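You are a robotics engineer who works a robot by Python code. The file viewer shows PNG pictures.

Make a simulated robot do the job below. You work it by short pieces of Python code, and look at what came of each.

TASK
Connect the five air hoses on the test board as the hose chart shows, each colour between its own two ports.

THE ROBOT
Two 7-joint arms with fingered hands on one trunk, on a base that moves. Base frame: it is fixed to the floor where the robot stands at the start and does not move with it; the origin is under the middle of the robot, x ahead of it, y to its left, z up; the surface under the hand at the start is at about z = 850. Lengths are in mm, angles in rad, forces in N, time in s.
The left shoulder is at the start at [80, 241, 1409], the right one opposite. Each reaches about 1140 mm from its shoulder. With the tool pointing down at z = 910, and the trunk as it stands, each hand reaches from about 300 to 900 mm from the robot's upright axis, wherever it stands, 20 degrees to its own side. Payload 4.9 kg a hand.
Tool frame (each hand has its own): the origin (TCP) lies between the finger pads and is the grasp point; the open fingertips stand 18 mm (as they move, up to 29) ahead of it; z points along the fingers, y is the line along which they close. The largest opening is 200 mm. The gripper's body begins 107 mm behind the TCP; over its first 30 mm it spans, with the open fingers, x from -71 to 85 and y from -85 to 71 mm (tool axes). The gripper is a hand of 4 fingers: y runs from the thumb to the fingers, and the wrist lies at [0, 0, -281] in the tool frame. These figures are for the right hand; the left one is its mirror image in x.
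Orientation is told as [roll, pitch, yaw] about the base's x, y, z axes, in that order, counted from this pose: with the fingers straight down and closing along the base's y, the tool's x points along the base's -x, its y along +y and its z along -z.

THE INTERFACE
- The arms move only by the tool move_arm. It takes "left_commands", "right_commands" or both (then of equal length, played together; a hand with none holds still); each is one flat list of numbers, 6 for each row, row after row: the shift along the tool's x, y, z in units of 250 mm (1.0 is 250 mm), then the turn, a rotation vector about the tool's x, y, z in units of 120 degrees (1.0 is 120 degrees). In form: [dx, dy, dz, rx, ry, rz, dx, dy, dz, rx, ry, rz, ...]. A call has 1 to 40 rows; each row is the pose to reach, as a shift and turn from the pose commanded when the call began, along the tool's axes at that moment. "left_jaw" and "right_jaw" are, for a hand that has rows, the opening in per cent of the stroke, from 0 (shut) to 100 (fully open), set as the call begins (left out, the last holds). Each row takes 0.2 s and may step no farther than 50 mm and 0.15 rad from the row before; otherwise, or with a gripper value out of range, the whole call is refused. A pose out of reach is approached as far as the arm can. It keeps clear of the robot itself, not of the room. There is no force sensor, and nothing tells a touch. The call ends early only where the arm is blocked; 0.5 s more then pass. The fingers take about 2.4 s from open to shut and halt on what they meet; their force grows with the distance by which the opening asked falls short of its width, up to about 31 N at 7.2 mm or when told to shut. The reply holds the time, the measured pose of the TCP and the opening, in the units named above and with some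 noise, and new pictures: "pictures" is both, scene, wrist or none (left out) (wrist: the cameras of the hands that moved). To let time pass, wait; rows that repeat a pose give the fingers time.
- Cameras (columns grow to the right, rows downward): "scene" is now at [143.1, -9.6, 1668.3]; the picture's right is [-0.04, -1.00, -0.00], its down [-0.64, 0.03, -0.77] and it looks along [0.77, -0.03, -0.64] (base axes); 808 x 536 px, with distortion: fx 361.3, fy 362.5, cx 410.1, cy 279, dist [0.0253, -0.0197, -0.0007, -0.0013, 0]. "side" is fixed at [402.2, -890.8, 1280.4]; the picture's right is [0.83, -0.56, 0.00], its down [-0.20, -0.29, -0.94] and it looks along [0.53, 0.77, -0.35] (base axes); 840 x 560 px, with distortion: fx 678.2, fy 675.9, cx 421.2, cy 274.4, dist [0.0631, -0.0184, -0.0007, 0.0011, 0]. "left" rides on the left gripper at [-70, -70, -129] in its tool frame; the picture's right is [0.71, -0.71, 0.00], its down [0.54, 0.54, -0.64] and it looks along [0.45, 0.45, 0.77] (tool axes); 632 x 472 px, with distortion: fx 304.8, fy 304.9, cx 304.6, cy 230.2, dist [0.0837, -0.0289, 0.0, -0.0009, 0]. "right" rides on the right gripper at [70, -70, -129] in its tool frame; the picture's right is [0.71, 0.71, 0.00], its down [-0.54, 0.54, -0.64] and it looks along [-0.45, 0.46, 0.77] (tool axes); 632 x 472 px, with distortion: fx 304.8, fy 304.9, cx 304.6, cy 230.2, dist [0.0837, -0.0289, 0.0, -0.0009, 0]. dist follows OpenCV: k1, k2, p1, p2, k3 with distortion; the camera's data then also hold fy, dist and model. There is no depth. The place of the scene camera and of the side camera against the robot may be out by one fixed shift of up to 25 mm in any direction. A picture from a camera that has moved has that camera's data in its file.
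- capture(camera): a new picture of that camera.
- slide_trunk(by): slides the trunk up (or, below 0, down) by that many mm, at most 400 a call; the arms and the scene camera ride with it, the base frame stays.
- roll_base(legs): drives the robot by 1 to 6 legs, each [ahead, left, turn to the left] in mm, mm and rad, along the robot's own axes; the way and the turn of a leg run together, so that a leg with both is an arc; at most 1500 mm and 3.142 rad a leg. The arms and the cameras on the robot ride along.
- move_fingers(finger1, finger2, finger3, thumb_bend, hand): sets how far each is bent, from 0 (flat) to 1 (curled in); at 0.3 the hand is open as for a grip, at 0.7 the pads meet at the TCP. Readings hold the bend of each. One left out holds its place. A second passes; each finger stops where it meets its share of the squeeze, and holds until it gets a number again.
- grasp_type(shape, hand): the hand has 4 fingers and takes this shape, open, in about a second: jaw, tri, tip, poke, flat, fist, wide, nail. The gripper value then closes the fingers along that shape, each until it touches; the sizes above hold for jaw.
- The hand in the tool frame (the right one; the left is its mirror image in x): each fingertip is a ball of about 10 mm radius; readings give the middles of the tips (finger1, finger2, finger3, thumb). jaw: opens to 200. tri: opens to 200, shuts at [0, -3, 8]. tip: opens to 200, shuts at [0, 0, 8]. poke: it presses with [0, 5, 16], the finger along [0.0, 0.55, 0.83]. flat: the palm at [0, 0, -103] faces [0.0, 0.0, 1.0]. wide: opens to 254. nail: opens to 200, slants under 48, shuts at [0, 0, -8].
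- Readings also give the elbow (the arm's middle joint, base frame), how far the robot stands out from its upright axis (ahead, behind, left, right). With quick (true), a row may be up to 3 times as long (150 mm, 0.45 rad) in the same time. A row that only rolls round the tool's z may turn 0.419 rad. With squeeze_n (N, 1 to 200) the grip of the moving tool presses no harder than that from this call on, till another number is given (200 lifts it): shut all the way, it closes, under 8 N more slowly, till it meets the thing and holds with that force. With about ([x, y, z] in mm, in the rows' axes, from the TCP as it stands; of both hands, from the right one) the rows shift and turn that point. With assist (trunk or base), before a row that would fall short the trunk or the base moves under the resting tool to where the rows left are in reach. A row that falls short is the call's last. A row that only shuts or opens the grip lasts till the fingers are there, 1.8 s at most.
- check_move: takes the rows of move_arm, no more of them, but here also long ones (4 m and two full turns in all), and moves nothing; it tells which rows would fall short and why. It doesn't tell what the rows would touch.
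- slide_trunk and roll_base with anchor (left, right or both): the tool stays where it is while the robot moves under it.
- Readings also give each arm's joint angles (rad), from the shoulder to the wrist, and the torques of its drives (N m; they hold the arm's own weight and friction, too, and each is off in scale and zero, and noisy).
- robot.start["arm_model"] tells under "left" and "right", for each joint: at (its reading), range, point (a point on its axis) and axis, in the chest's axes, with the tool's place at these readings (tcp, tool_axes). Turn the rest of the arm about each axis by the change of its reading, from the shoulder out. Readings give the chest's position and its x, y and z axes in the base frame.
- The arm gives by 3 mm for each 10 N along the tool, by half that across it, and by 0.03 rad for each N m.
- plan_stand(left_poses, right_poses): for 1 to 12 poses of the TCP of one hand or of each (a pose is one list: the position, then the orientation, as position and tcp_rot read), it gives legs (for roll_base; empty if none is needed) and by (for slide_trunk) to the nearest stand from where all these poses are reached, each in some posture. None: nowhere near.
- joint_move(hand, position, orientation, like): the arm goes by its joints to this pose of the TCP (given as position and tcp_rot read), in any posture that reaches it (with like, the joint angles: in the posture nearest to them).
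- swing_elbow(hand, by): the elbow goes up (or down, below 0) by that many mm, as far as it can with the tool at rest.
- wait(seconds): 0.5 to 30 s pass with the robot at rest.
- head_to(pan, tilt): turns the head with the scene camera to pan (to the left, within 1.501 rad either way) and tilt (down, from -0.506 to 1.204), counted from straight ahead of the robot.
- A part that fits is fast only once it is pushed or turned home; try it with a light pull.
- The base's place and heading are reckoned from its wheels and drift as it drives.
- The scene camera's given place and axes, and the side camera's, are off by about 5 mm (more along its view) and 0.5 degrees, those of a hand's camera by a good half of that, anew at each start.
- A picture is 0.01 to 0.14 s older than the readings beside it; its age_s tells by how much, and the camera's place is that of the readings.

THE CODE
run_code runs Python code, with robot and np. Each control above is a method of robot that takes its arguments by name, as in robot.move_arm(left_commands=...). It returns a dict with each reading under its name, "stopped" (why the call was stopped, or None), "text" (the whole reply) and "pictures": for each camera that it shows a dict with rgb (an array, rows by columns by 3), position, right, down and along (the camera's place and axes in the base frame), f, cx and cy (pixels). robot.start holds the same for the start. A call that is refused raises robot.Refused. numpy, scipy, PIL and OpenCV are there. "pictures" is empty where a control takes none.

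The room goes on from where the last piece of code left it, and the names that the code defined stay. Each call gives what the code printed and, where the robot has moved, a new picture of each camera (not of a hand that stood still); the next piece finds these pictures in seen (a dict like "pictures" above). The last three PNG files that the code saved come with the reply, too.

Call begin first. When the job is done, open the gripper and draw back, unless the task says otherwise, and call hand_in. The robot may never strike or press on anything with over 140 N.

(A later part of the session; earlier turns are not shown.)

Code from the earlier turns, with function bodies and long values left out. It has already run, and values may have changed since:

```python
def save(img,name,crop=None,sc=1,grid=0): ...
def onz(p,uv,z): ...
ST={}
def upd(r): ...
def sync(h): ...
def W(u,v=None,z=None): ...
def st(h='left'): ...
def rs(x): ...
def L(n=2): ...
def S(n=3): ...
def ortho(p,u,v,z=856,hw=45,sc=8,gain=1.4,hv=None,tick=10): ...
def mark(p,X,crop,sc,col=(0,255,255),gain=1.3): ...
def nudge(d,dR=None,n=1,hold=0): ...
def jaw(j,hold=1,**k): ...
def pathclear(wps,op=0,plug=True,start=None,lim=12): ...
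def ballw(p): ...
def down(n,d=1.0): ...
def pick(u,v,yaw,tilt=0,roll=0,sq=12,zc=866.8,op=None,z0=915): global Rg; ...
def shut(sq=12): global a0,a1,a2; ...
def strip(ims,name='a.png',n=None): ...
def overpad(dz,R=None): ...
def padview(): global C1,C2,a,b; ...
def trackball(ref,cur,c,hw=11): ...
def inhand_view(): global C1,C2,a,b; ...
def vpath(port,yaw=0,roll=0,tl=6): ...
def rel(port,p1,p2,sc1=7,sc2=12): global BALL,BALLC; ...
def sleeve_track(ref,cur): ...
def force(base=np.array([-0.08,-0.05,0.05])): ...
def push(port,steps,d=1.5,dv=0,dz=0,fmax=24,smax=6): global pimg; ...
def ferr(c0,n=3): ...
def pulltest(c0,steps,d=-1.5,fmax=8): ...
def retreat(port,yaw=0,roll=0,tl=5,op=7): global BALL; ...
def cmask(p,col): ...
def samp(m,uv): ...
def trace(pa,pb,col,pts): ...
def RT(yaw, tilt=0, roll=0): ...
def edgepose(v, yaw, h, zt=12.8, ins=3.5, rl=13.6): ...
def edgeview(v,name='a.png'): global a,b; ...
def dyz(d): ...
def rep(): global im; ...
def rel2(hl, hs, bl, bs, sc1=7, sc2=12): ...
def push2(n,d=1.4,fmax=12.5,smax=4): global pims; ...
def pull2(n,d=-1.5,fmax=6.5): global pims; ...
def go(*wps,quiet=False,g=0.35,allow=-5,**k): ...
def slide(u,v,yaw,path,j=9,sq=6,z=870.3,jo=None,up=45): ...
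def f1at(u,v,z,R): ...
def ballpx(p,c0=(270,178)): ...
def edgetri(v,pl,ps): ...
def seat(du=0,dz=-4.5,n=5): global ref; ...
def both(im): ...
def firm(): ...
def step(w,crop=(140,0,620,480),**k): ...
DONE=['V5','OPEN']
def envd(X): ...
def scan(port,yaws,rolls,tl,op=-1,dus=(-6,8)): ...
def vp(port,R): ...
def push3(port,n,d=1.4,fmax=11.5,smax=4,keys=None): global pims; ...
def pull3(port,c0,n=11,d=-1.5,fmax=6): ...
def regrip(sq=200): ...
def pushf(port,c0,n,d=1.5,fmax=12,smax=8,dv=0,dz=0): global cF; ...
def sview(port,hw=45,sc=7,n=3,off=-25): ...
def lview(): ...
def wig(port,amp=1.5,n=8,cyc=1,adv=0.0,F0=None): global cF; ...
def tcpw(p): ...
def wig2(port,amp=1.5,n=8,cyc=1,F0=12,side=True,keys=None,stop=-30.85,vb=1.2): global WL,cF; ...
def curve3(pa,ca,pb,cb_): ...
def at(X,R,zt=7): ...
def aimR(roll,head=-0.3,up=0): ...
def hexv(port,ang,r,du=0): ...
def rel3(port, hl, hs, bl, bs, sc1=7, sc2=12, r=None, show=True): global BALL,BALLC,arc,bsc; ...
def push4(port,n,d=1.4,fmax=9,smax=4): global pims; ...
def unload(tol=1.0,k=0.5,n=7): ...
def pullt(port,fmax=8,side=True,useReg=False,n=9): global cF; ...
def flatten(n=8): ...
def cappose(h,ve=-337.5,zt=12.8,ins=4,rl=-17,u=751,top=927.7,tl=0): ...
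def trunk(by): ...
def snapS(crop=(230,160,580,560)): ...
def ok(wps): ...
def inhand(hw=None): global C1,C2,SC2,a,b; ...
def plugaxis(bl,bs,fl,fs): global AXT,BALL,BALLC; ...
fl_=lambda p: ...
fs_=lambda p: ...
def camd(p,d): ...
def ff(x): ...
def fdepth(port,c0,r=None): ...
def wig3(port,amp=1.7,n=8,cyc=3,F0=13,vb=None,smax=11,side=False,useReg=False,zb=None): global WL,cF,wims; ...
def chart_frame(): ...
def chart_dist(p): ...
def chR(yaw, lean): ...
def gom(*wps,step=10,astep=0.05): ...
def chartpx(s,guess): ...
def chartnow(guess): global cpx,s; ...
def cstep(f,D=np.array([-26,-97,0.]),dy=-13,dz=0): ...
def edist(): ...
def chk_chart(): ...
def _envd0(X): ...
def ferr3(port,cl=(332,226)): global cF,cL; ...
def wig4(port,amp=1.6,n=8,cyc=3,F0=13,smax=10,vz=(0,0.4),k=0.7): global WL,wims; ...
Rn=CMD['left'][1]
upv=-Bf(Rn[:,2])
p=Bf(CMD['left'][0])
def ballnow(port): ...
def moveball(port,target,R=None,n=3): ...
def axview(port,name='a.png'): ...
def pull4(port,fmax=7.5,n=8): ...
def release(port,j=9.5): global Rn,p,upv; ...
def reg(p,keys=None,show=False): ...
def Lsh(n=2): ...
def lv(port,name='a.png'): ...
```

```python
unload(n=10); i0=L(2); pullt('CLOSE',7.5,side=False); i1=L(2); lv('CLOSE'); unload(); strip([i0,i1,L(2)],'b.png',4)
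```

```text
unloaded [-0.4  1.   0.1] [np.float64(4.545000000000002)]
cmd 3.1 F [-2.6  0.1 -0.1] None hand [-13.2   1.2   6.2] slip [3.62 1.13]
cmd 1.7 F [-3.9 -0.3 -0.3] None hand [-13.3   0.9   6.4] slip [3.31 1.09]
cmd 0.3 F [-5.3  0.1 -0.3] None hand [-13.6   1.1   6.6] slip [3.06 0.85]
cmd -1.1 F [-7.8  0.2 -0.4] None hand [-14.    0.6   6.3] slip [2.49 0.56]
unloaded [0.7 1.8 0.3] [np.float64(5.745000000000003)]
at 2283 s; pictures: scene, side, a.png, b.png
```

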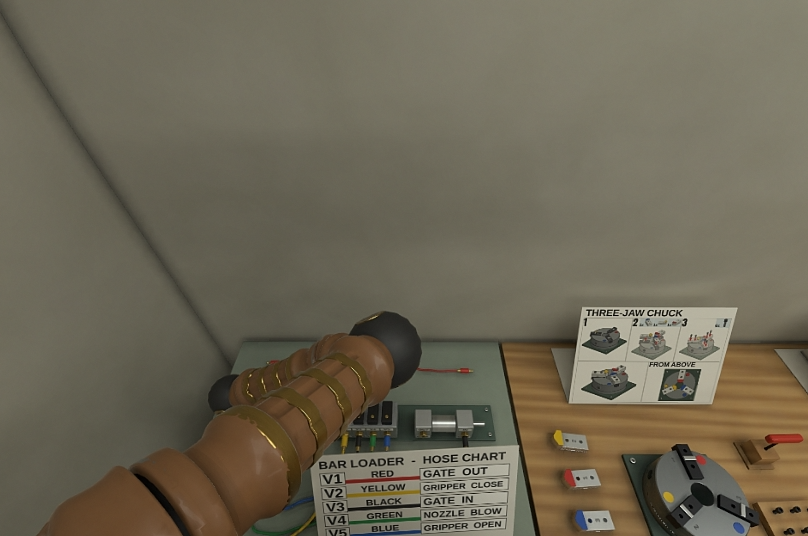

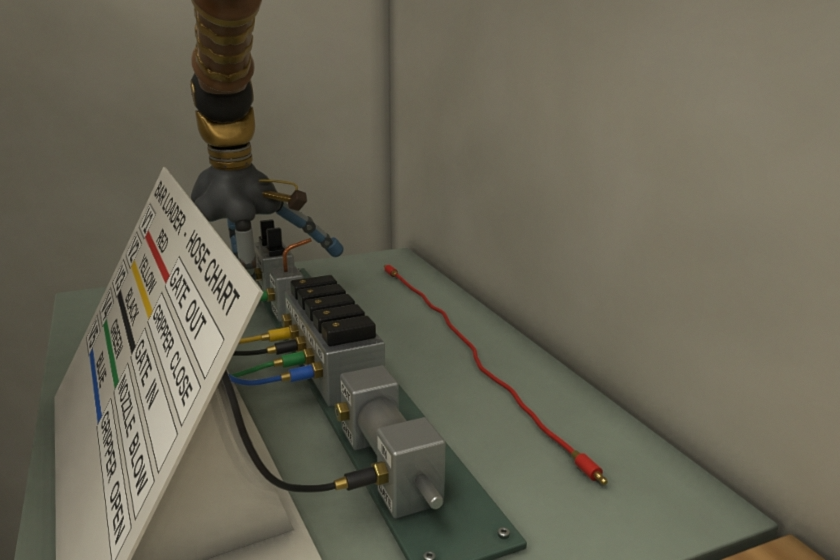

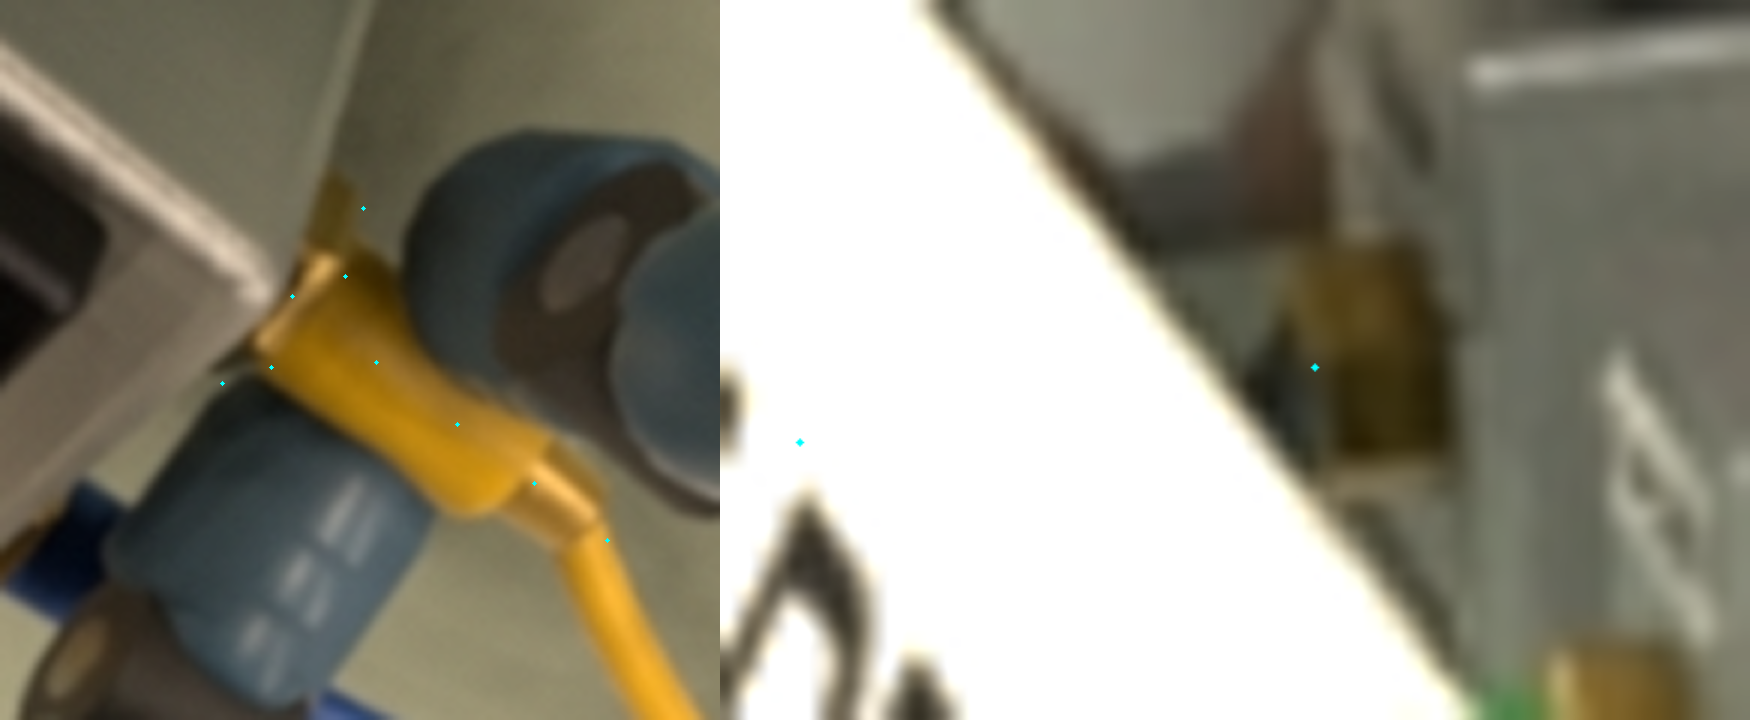

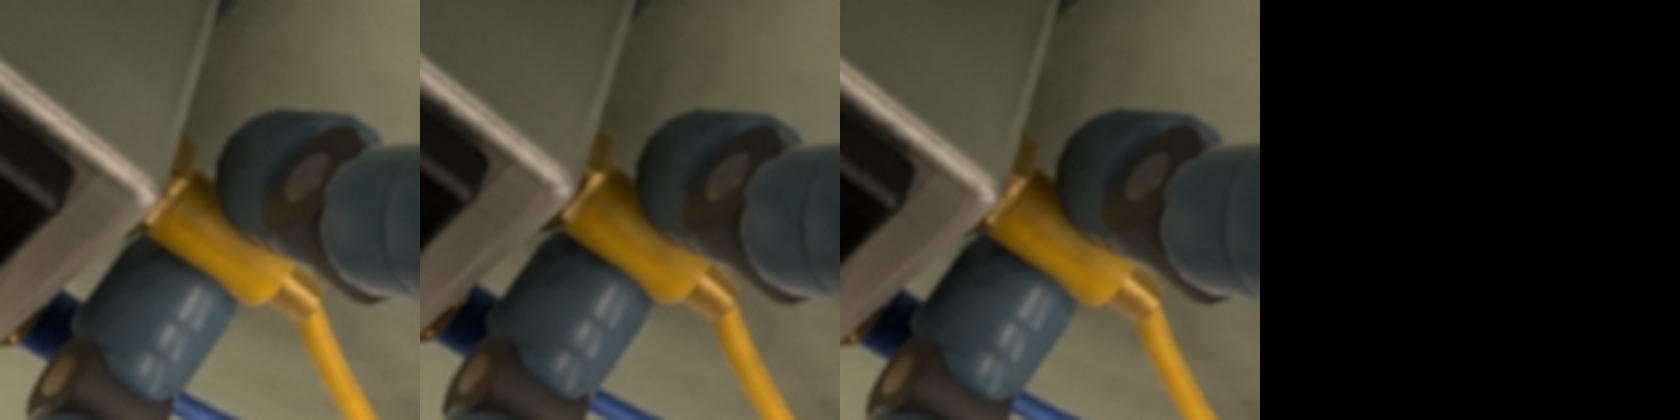

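```python
release('CLOSE',j=9)
print(p,upv)
wps=[(W(*(p+upv*d+np.array([du,0,0]))),Rn) for d,du in ((18,-1),(45,-2),(90,-2))]
save(L(2),'a.png')
```

```text
w 18.5 [0.0, 0.69, 0.0, 0.66] [[-145.3, 0.1, -13.0], [3.6, 15.6, 6.0], [147.7, -0.3, -15.0], [0.6, -15.6, 7.4]]
[-0.8  1.4  0.1] [[2.0, 14.3, 5.3], [-0.2, -14.7, 7.3]]
[-0.1  1.5  0.2] [[3.0, 12.6, 5.3], [-0.4, -14.8, 6.0]]
[0.4 0.4 0.1] [[1.1, 17.8, 8.0], [-0.4, -18.3, 8.7]]
w 26.5 [0.0, 0.65, 0.0, 0.65] [[-146.3, 0.0, -13.6], [0.1, 22.8, 8.6], [146.6, 0.2, -12.7], [-0.2, -22.5, 7.0]]
[703.889 230.512 915.4  ] [-0.048 -0.139  0.989]
at 2289 s; pictures: scene, left, side, a.png
```

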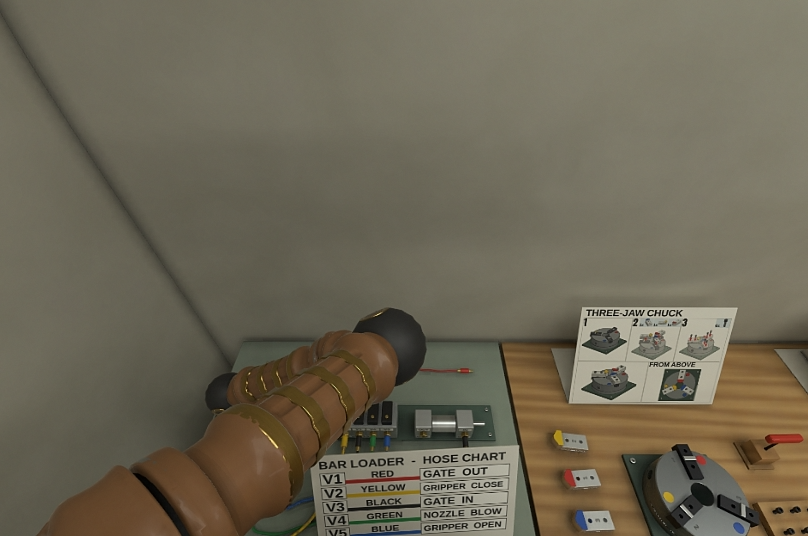

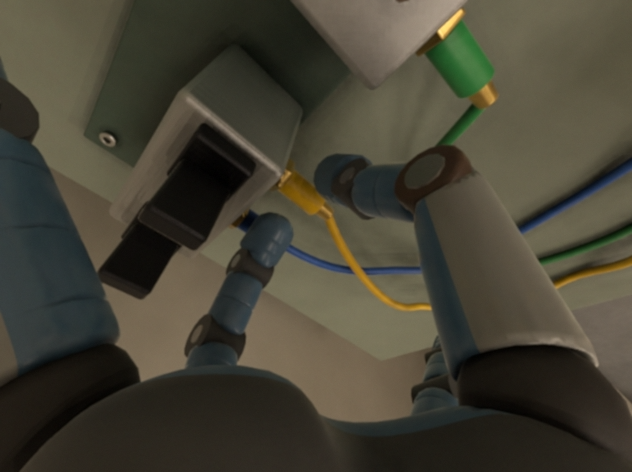

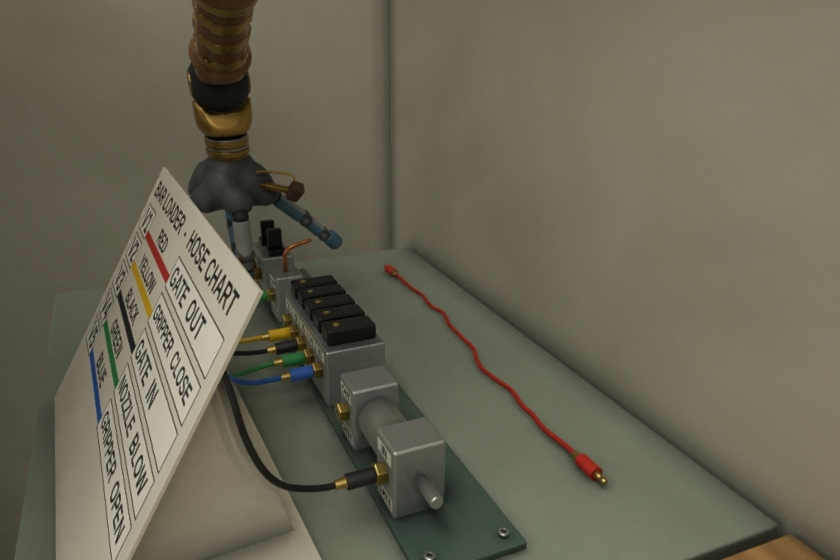

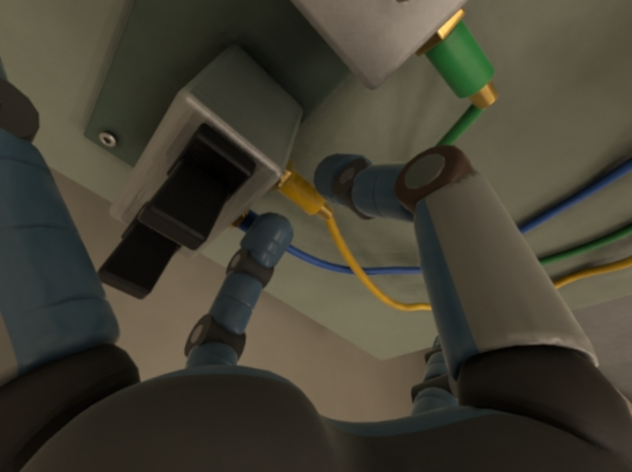

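```python
wps=[(p+upv*d+np.array([du,0,0]),Rn) for d,du in ((18,-1),(45,-2),(90,-2))]
print(pathclear(wps,op=9,plug=False))
go(wps[0]); i0=Lsh(3); go(wps[1]); i1=Lsh(3); go(wps[2]); DONE.append('CLOSE')
save(np.hstack([mark(i0,[],(200,100,380,280),5,gain=1.5),mark(i1,[],(200,60,380,240),5,gain=1.5)]),'a.png')
```

```text
[702.  228.  933.2] {}
[699.7 224.2 959.9] {}
[ 697.6  218.  1004.4] {}
12.184426962070173
uvz [701.2 227.5 933.6] rpy [ 8.  -2.6 -3.1] q [-0.63  1.2   2.31  1.82 -0.88 -0.88 -0.04] elb [ 637. -144. 1450.] {'fore': 130, 'upper': 265, 'wrist': 146, 'palm': 135, 'cam': 174} t 2289.8
uvz [699.9 223.4 960.8] rpy [ 8.  -2.6 -3.1] q [-0.64  1.25  2.31  1.88 -0.89 -0.9  -0.06] elb [ 642. -154. 1469.] {'fore': 147, 'upper': 285, 'wrist': 145, 'palm': 125, 'cam': 163} t 2290.4
uvz [ 698.1  218.3 1003.2] rpy [ 8.1 -2.5 -3.3] q [-0.67  1.31  2.27  1.98 -0.93 -0.95 -0.07] elb [ 643. -170. 1496.] {'fore': 179, 'upper': 313, 'wrist': 148, 'palm': 117, 'cam': 155} t 2291.3
at 2291 s; pictures: scene, left, side, a.png
```

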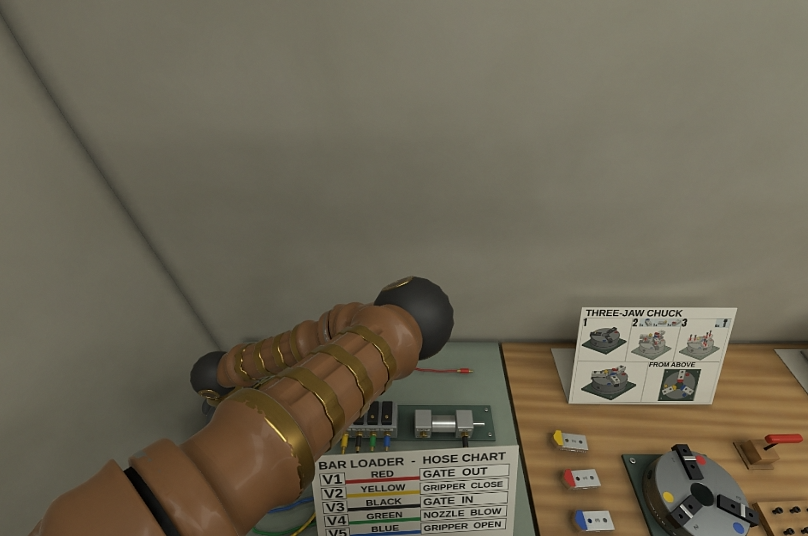

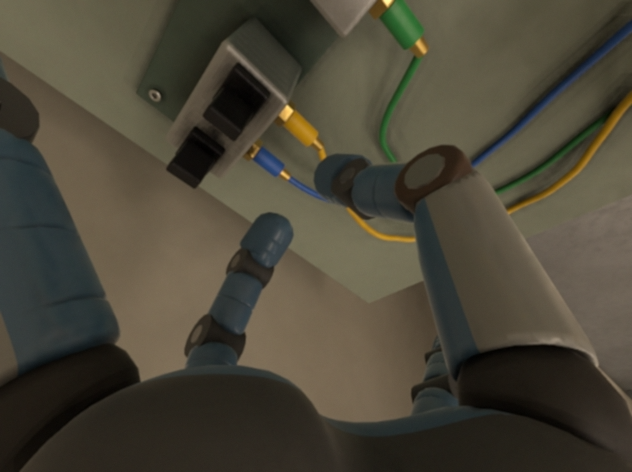

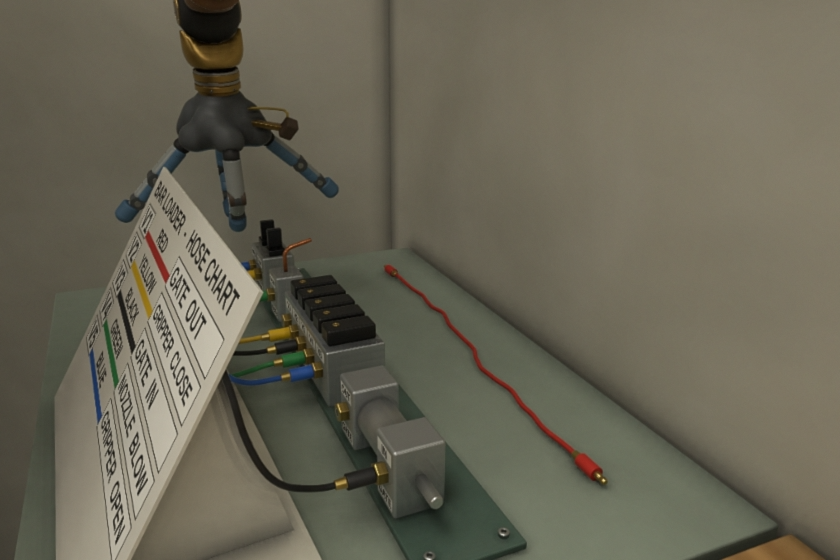

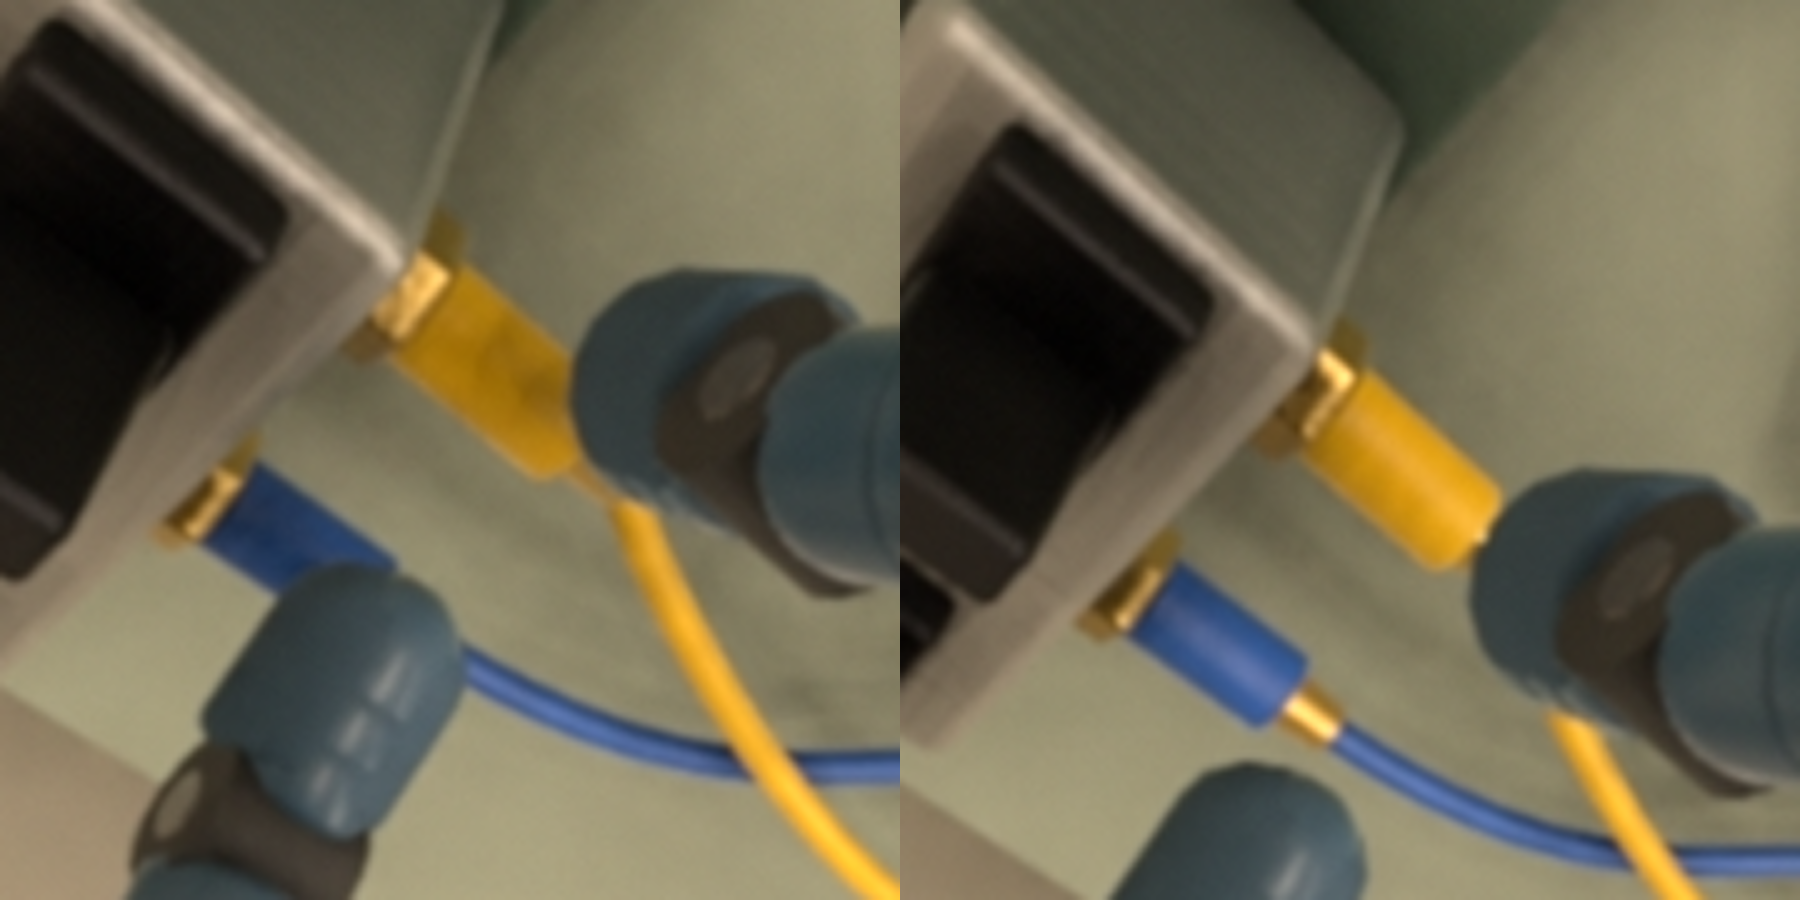

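```python
print(ST['chest'] if 'chest' in ST else [k for k in ST.keys()])
print(edist())
wps=[((780,200,1030),RT(0,0,0)),((880,100,1020),RT(-20,0,0)),((900,-100,1010),RT(-55,0,0)),((925,-250,1000),RT(-90,0,0)),((930,-330,980),RT(-90,0,0))]
pathclear(wps,op=9,plug=False); ok(wps)
s=S(3); print(onz(s,(590,467),857).round(1) if True else '')
save(ortho(s,935,-330,857,hw=60,sc=6),'a.png')
```

```text
['stopped', 'text', 'clock', 'left_position', 'left_tcp_rot', 'left_gripper_width', 'left_shape', 'left_bend', 'left_fingertips', 'left_joint angles', 'left_joint torques', 'left_elbow', 'right_position', 'right_tcp_rot', 'right_gripper_width', 'right_shape', 'right_bend', 'right_fingertips', 'right_joint angles', 'right_joint torques', 'right_elbow', 'trunk travel left (down, up)', 'robot x, y, heading', 'stands out', 'chest position', 'chest axes', 'head pan, tilt', "right joints allow a turn about the tool's z of", 'right hand out of reach, approached as far as the arm can', "left joints allow a turn about the tool's z of", 'left hand out of reach, approached as far as the arm can', 'stopped in row 4 (left hand)', 'stopped in row 3 (left hand)']
451
[ 780  200 1030] {}
[ 880  100 1020] {}
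[ 900 -100 1010] {}
[ 925 -250 1000] {}
[ 930 -330  980] {}
[[780, 200, 1030], [880, 100, 1020], [900, -100, 1010], [925, -250, 1000], [930, -330, 980]] every row is in reach
[ 860.1 -501.8  857. ]
at 2291 s; pictures: scene, side, a.png
```

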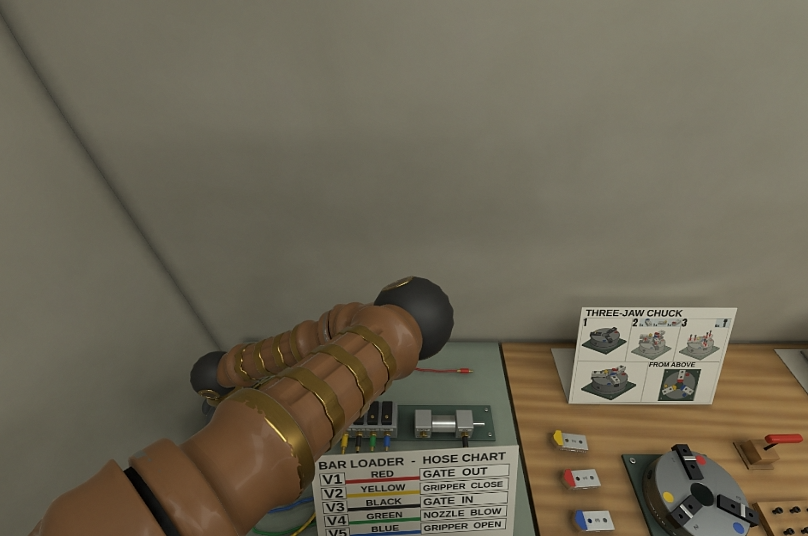

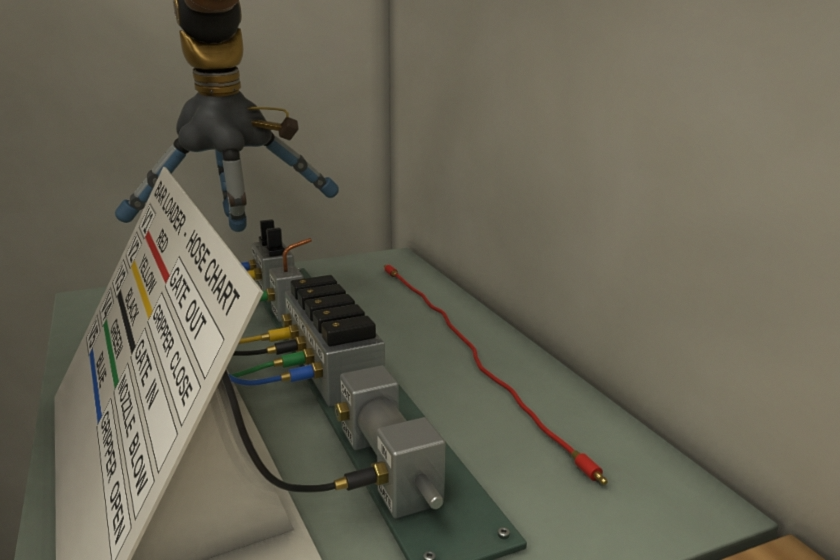

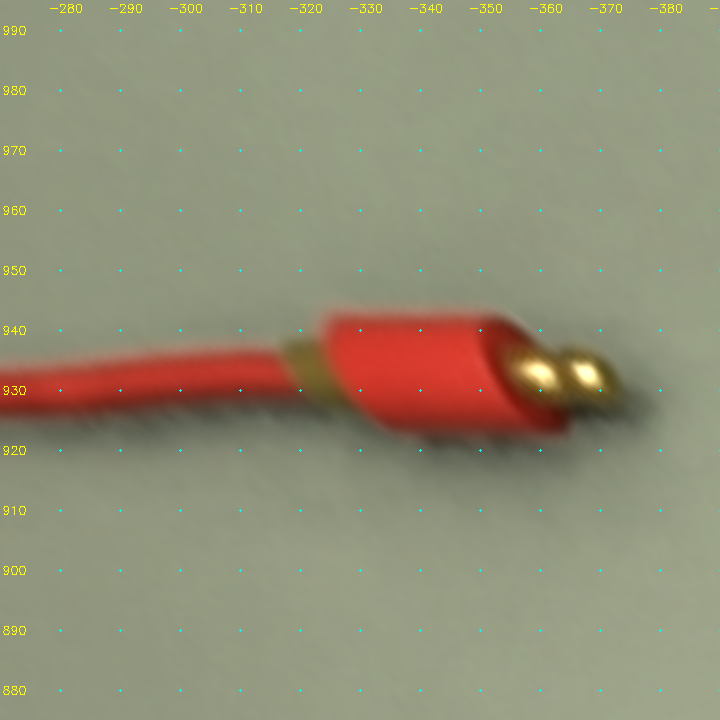

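```python
print(ST['chest position'])
for w in wps[:3]:
    go(w); print(edist(),ST['chest position'])
```

```text
[178.7, -211.7, 1638.5]
uvz [ 778.8  201.5 1030.4] rpy [ 0.1  0.3 -0.2] q [-0.54  1.41  2.2   1.79 -1.24 -1.01  0.17] elb [ 681. -127. 1541.] {'fore': 253, 'upper': 364, 'wrist': 213, 'palm': 174, 'cam': 242} t 2292.4
494 [179.5, -210.5, 1638.8]
uvz [ 880.4  100.8 1020.2] rpy [ -0.2   0.1 -19.9] q [-0.63  1.4   2.16  1.53 -1.39 -0.99  0.21] elb [ 663. -159. 1535.] {'fore': 277, 'upper': 355, 'wrist': 249, 'palm': 213, 'cam': 292} t 2293.8
461 [179.4, -212.8, 1637.8]
uvz [ 900.8 -100.3 1010.9] rpy [ -0.1  -0.1 -55. ] q [-0.88  1.38  2.15  1.37 -1.47 -0.97  0.03] elb [ 590. -245. 1530.] {'fore': 264, 'upper': 347, 'wrist': 253, 'palm': 218, 'cam': 243} t 2296.2
363 [178.1, -213.5, 1638.2]
at 2296 s; pictures: scene, left, side
```

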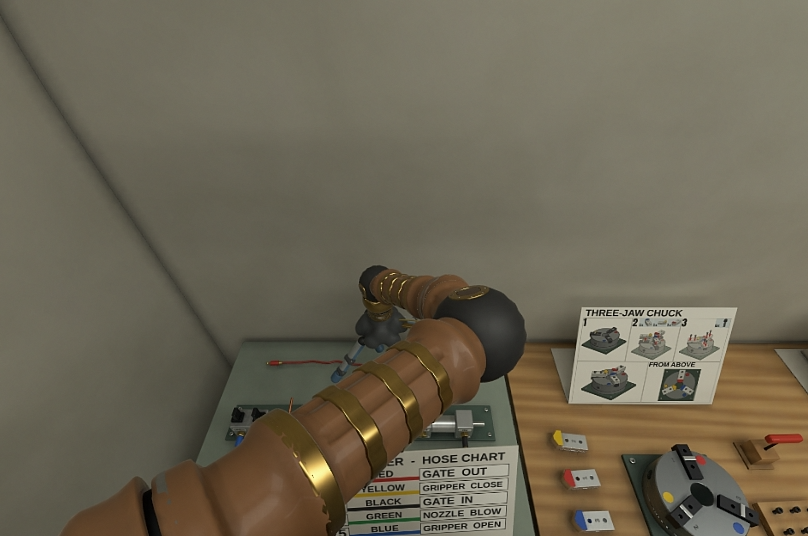

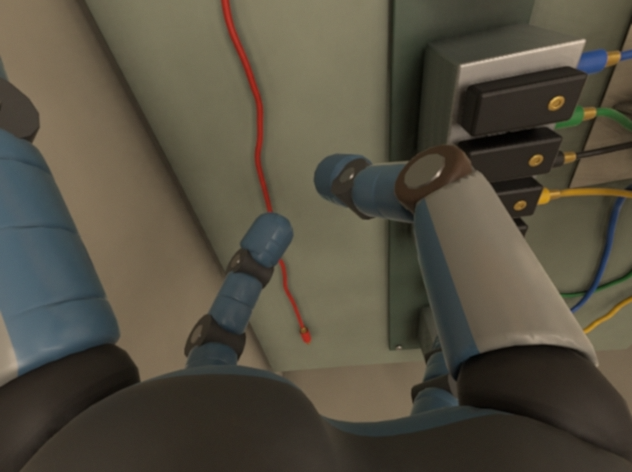

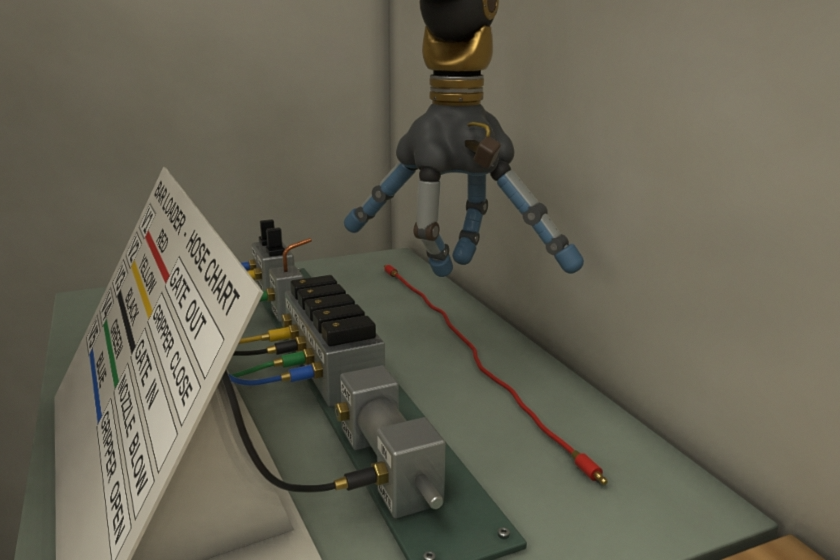

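```python
r=upd(robot.slide_trunk(by=-90,anchor='left')); sync('left'); print(r['stopped']); st(); print(edist(),ST['chest position'])
ok(wps[3:]+[((933,-340,866),RT(-90,0,0))])
for w in wps[3:]:
    go(w); print(edist(),ST['chest position'])
jaw(10,3)
save(ortho(L(3),933,-340,857),'a.png')
```

```text
None
uvz [ 899.8 -100.4 1010.9] rpy [ -0.1  -0.1 -55. ] q [-0.93  1.51  2.1   1.52 -1.52 -1.04 -0.01] elb [ 583. -268. 1504.] {'fore': 253, 'upper': 321, 'wrist': 251, 'palm': 217, 'cam': 242} t 2298.2
333 [177.6, -214.0, 1551.4]
[[925, -250, 1000], [930, -330, 980], [933, -340, 866]] every row is in reach
uvz [ 925.4 -248.3  998.7] rpy [  0.2  -0.1 -90.3] q [-1.    1.45  2.06  1.2  -1.62 -1.07 -0.23] elb [ 557. -284. 1476.] {'fore': 237, 'upper': 297, 'wrist': 267, 'palm': 234, 'cam': 207} t 2299.9
307 [177.4, -213.8, 1551.5]
uvz [ 930.2 -329.5  978.4] rpy [  0.1   0.2 -90.2] q [-0.99  1.39  2.04  0.95 -1.7  -1.08  0.02] elb [ 559. -275. 1450.] {'fore': 217, 'upper': 269, 'wrist': 266, 'palm': 235, 'cam': 210} t 2301.0
318 [178.5, -213.9, 1546.7]
w 20.5 [0.0, 0.66, 0.0, 0.66] [[-146.3, 0.0, -13.6], [0.3, 19.3, 6.9], [146.6, 0.2, -12.7], [0.5, -18.8, 7.8]]
at 2302 s; pictures: scene, right, left, side, a.png
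```

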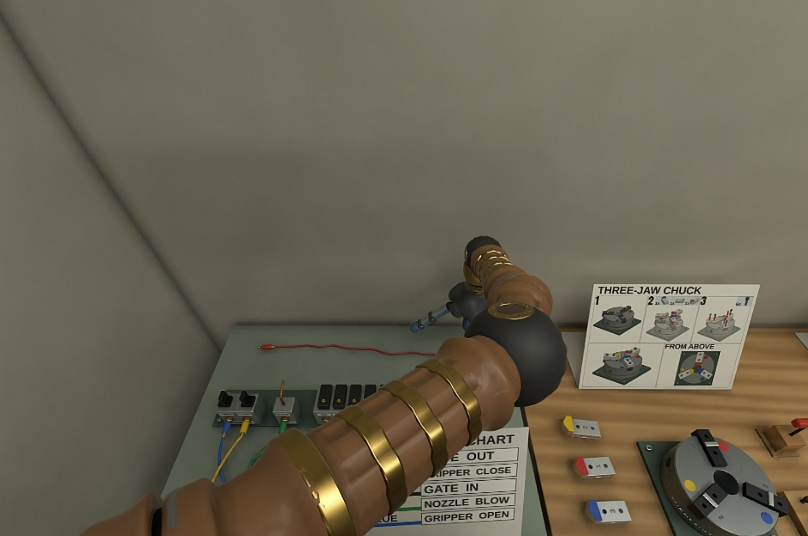

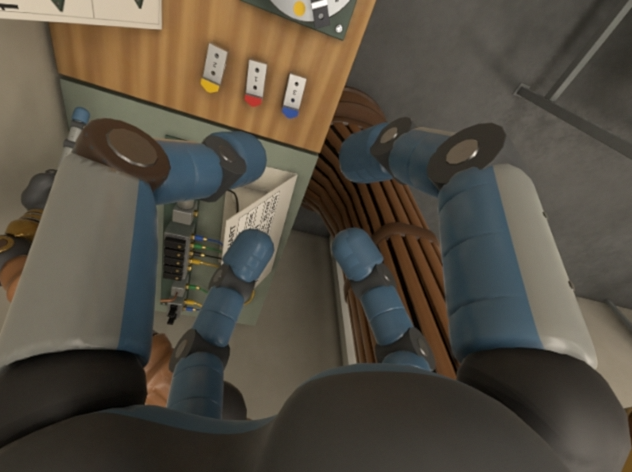

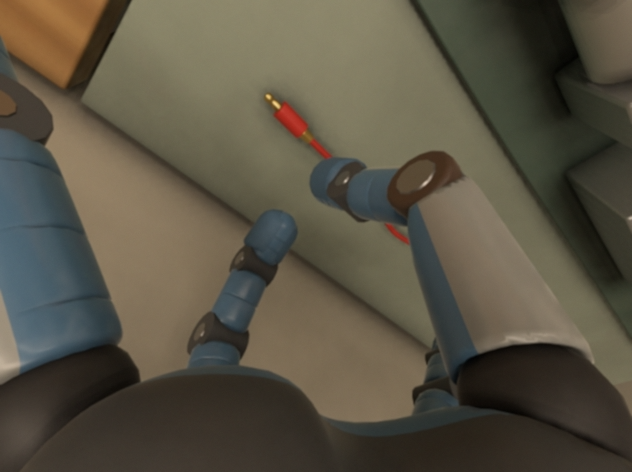

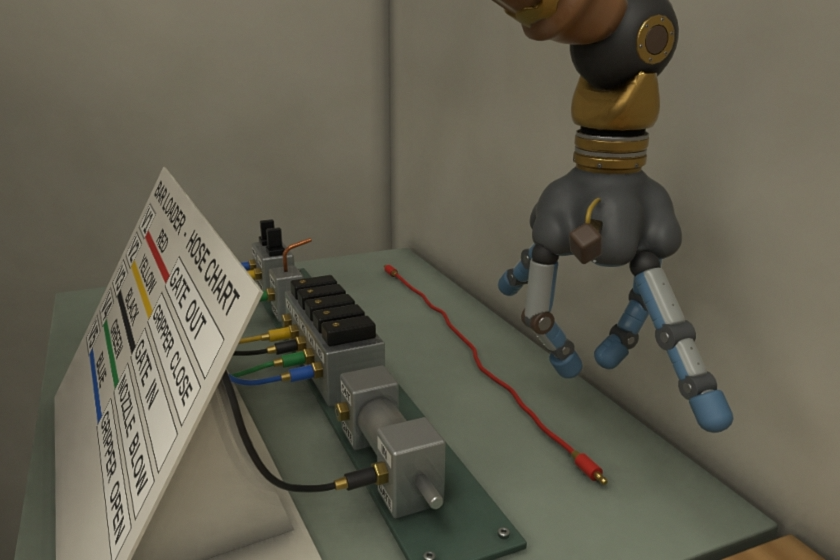

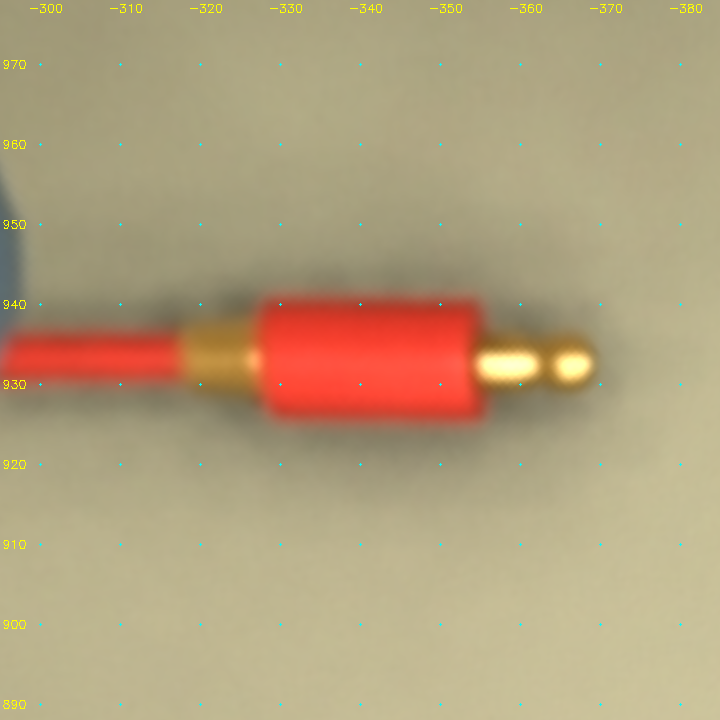

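```python
go(((933,-339,935),RT(-90.5,0,0)))
im=ortho(L(3),933,-340,857)
pick(933.1,-339,-90.5)
l=L(2); save(np.hstack([im,mark(l,[],(220,120,400,300),4,gain=1.4)]),'a.png'); print(force())
```

```text
uvz [ 932.6 -339.6  935.5] rpy [  0.1   0.  -90.1] q [-0.94  1.3   2.01  0.78 -1.68 -1.07  0.11] elb [ 570. -252. 1414.] {'fore': 184, 'upper': 230, 'wrist': 268, 'palm': 243, 'cam': 219} t 2303.2
uvz [ 933.9 -340.9  868. ] rpy [ -0.3   0.1 -90.7] q [-0.77  1.15  1.94  0.4  -1.74 -1.04  0.32] elb [ 604. -185. 1349.] {'fore': 145, 'upper': 170, 'wrist': 271, 'palm': 262, 'cam': 243} t 2308.9
[[-146.3, 0.0, -13.6], [0.2, 19.0, 7.1], [146.6, 0.2, -12.7], [0.5, -18.8, 7.8]]
[ 2.  -0.6  0. ]
at 2309 s; pictures: scene, left, side, a.png
```

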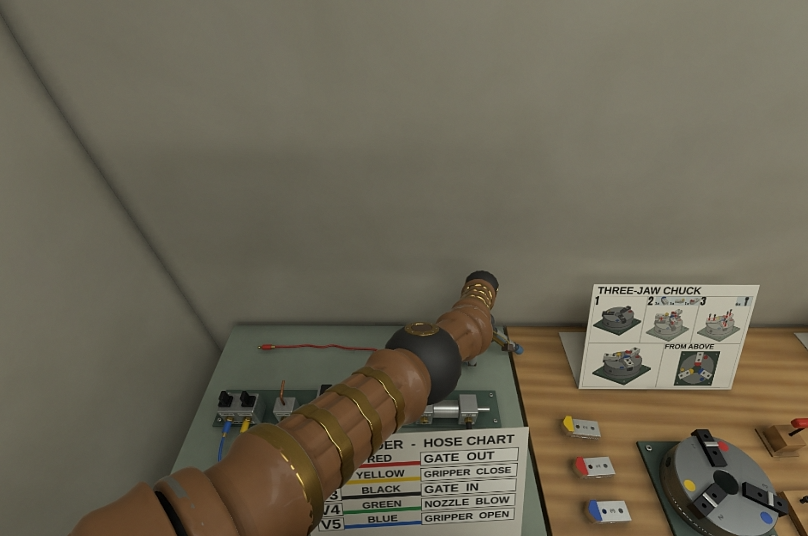

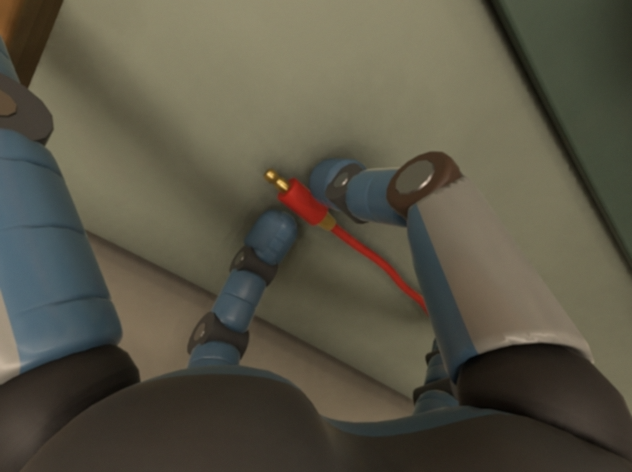

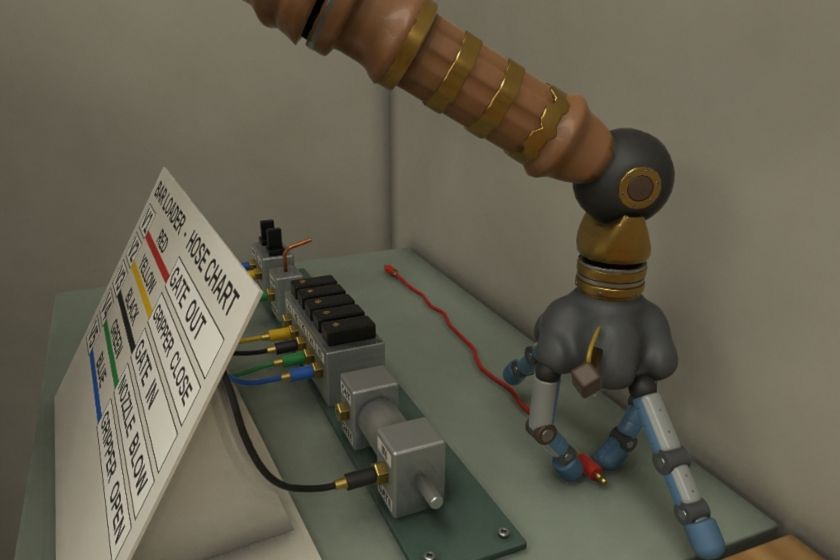

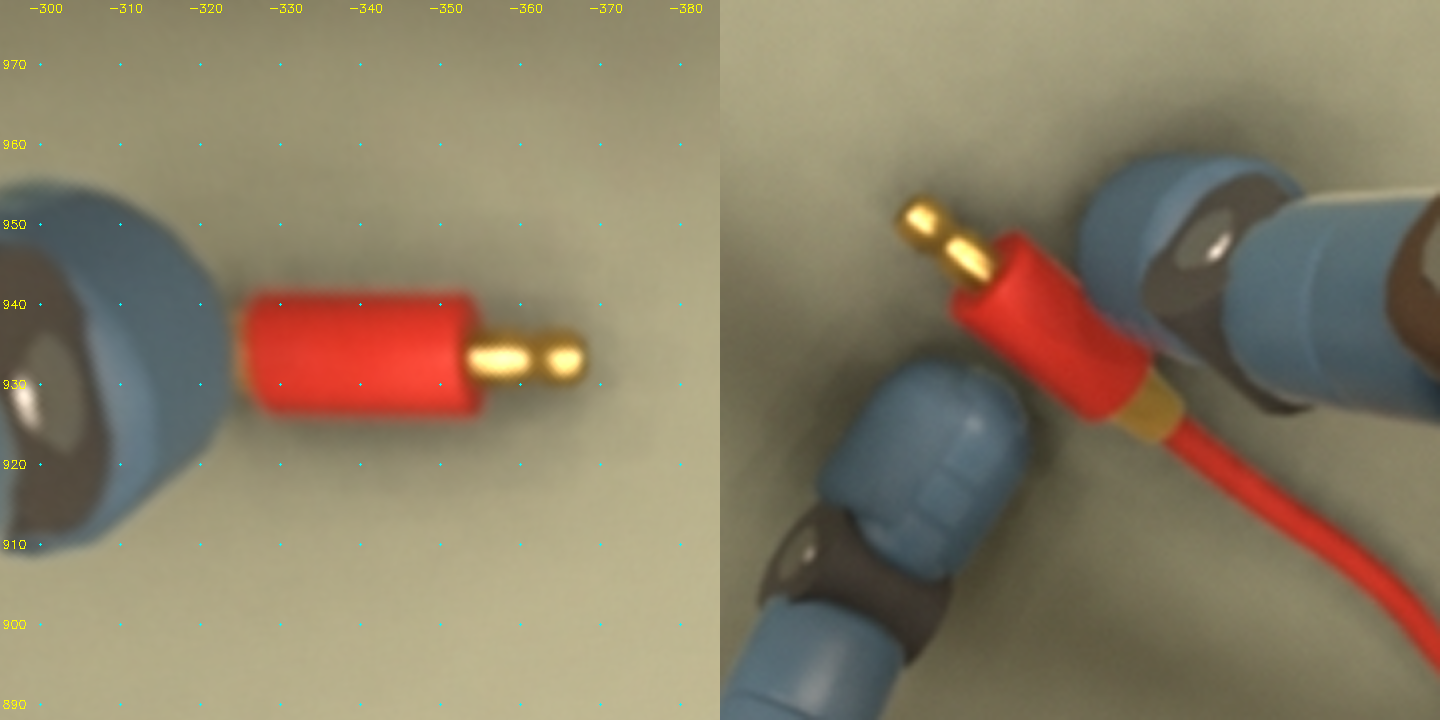

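```python
nudge((0,2.5,-0.8),n=2,hold=1); st(); print(force())
shut(); st(); l=L(2); save(mark(l,[],(220,120,400,300),5,gain=1.4),'b.png')
```

```text
uvz [ 935.  -339.5  869.8] rpy [ -0.1   0.1 -90.6] q [-0.78  1.16  1.95  0.44 -1.73 -1.03  0.29] elb [ 600. -189. 1355.] {'fore': 144, 'upper': 172, 'wrist': 270, 'palm': 262, 'cam': 243} t 2310.0
[-0.3  1.7 -0. ]
w 9.4 [0.19, 0.69, 0.23, 0.68] [[-123.9, 0.0, 4.1], [0.0, 14.0, 7.5], [119.4, 0.2, 4.3], [0.4, -14.2, 8.4]]
[[-123.9, 0.0, 4.1], [0.0, 14.0, 7.5], [116.3, -0.5, 6.6], [0.4, -14.2, 8.4]] [0.19, 0.69, 0.26, 0.68]
uvz [ 932.3 -336.7  896.1] rpy [ -0.1   0.2 -90.6] q [-0.87  1.24  2.02  0.65 -1.72 -1.03  0.17] elb [ 584. -226. 1385.] {'fore': 162, 'upper': 202, 'wrist': 268, 'palm': 252, 'cam': 230} t 2313.8
at 2314 s; pictures: scene, left, side, a.png, b.png
```

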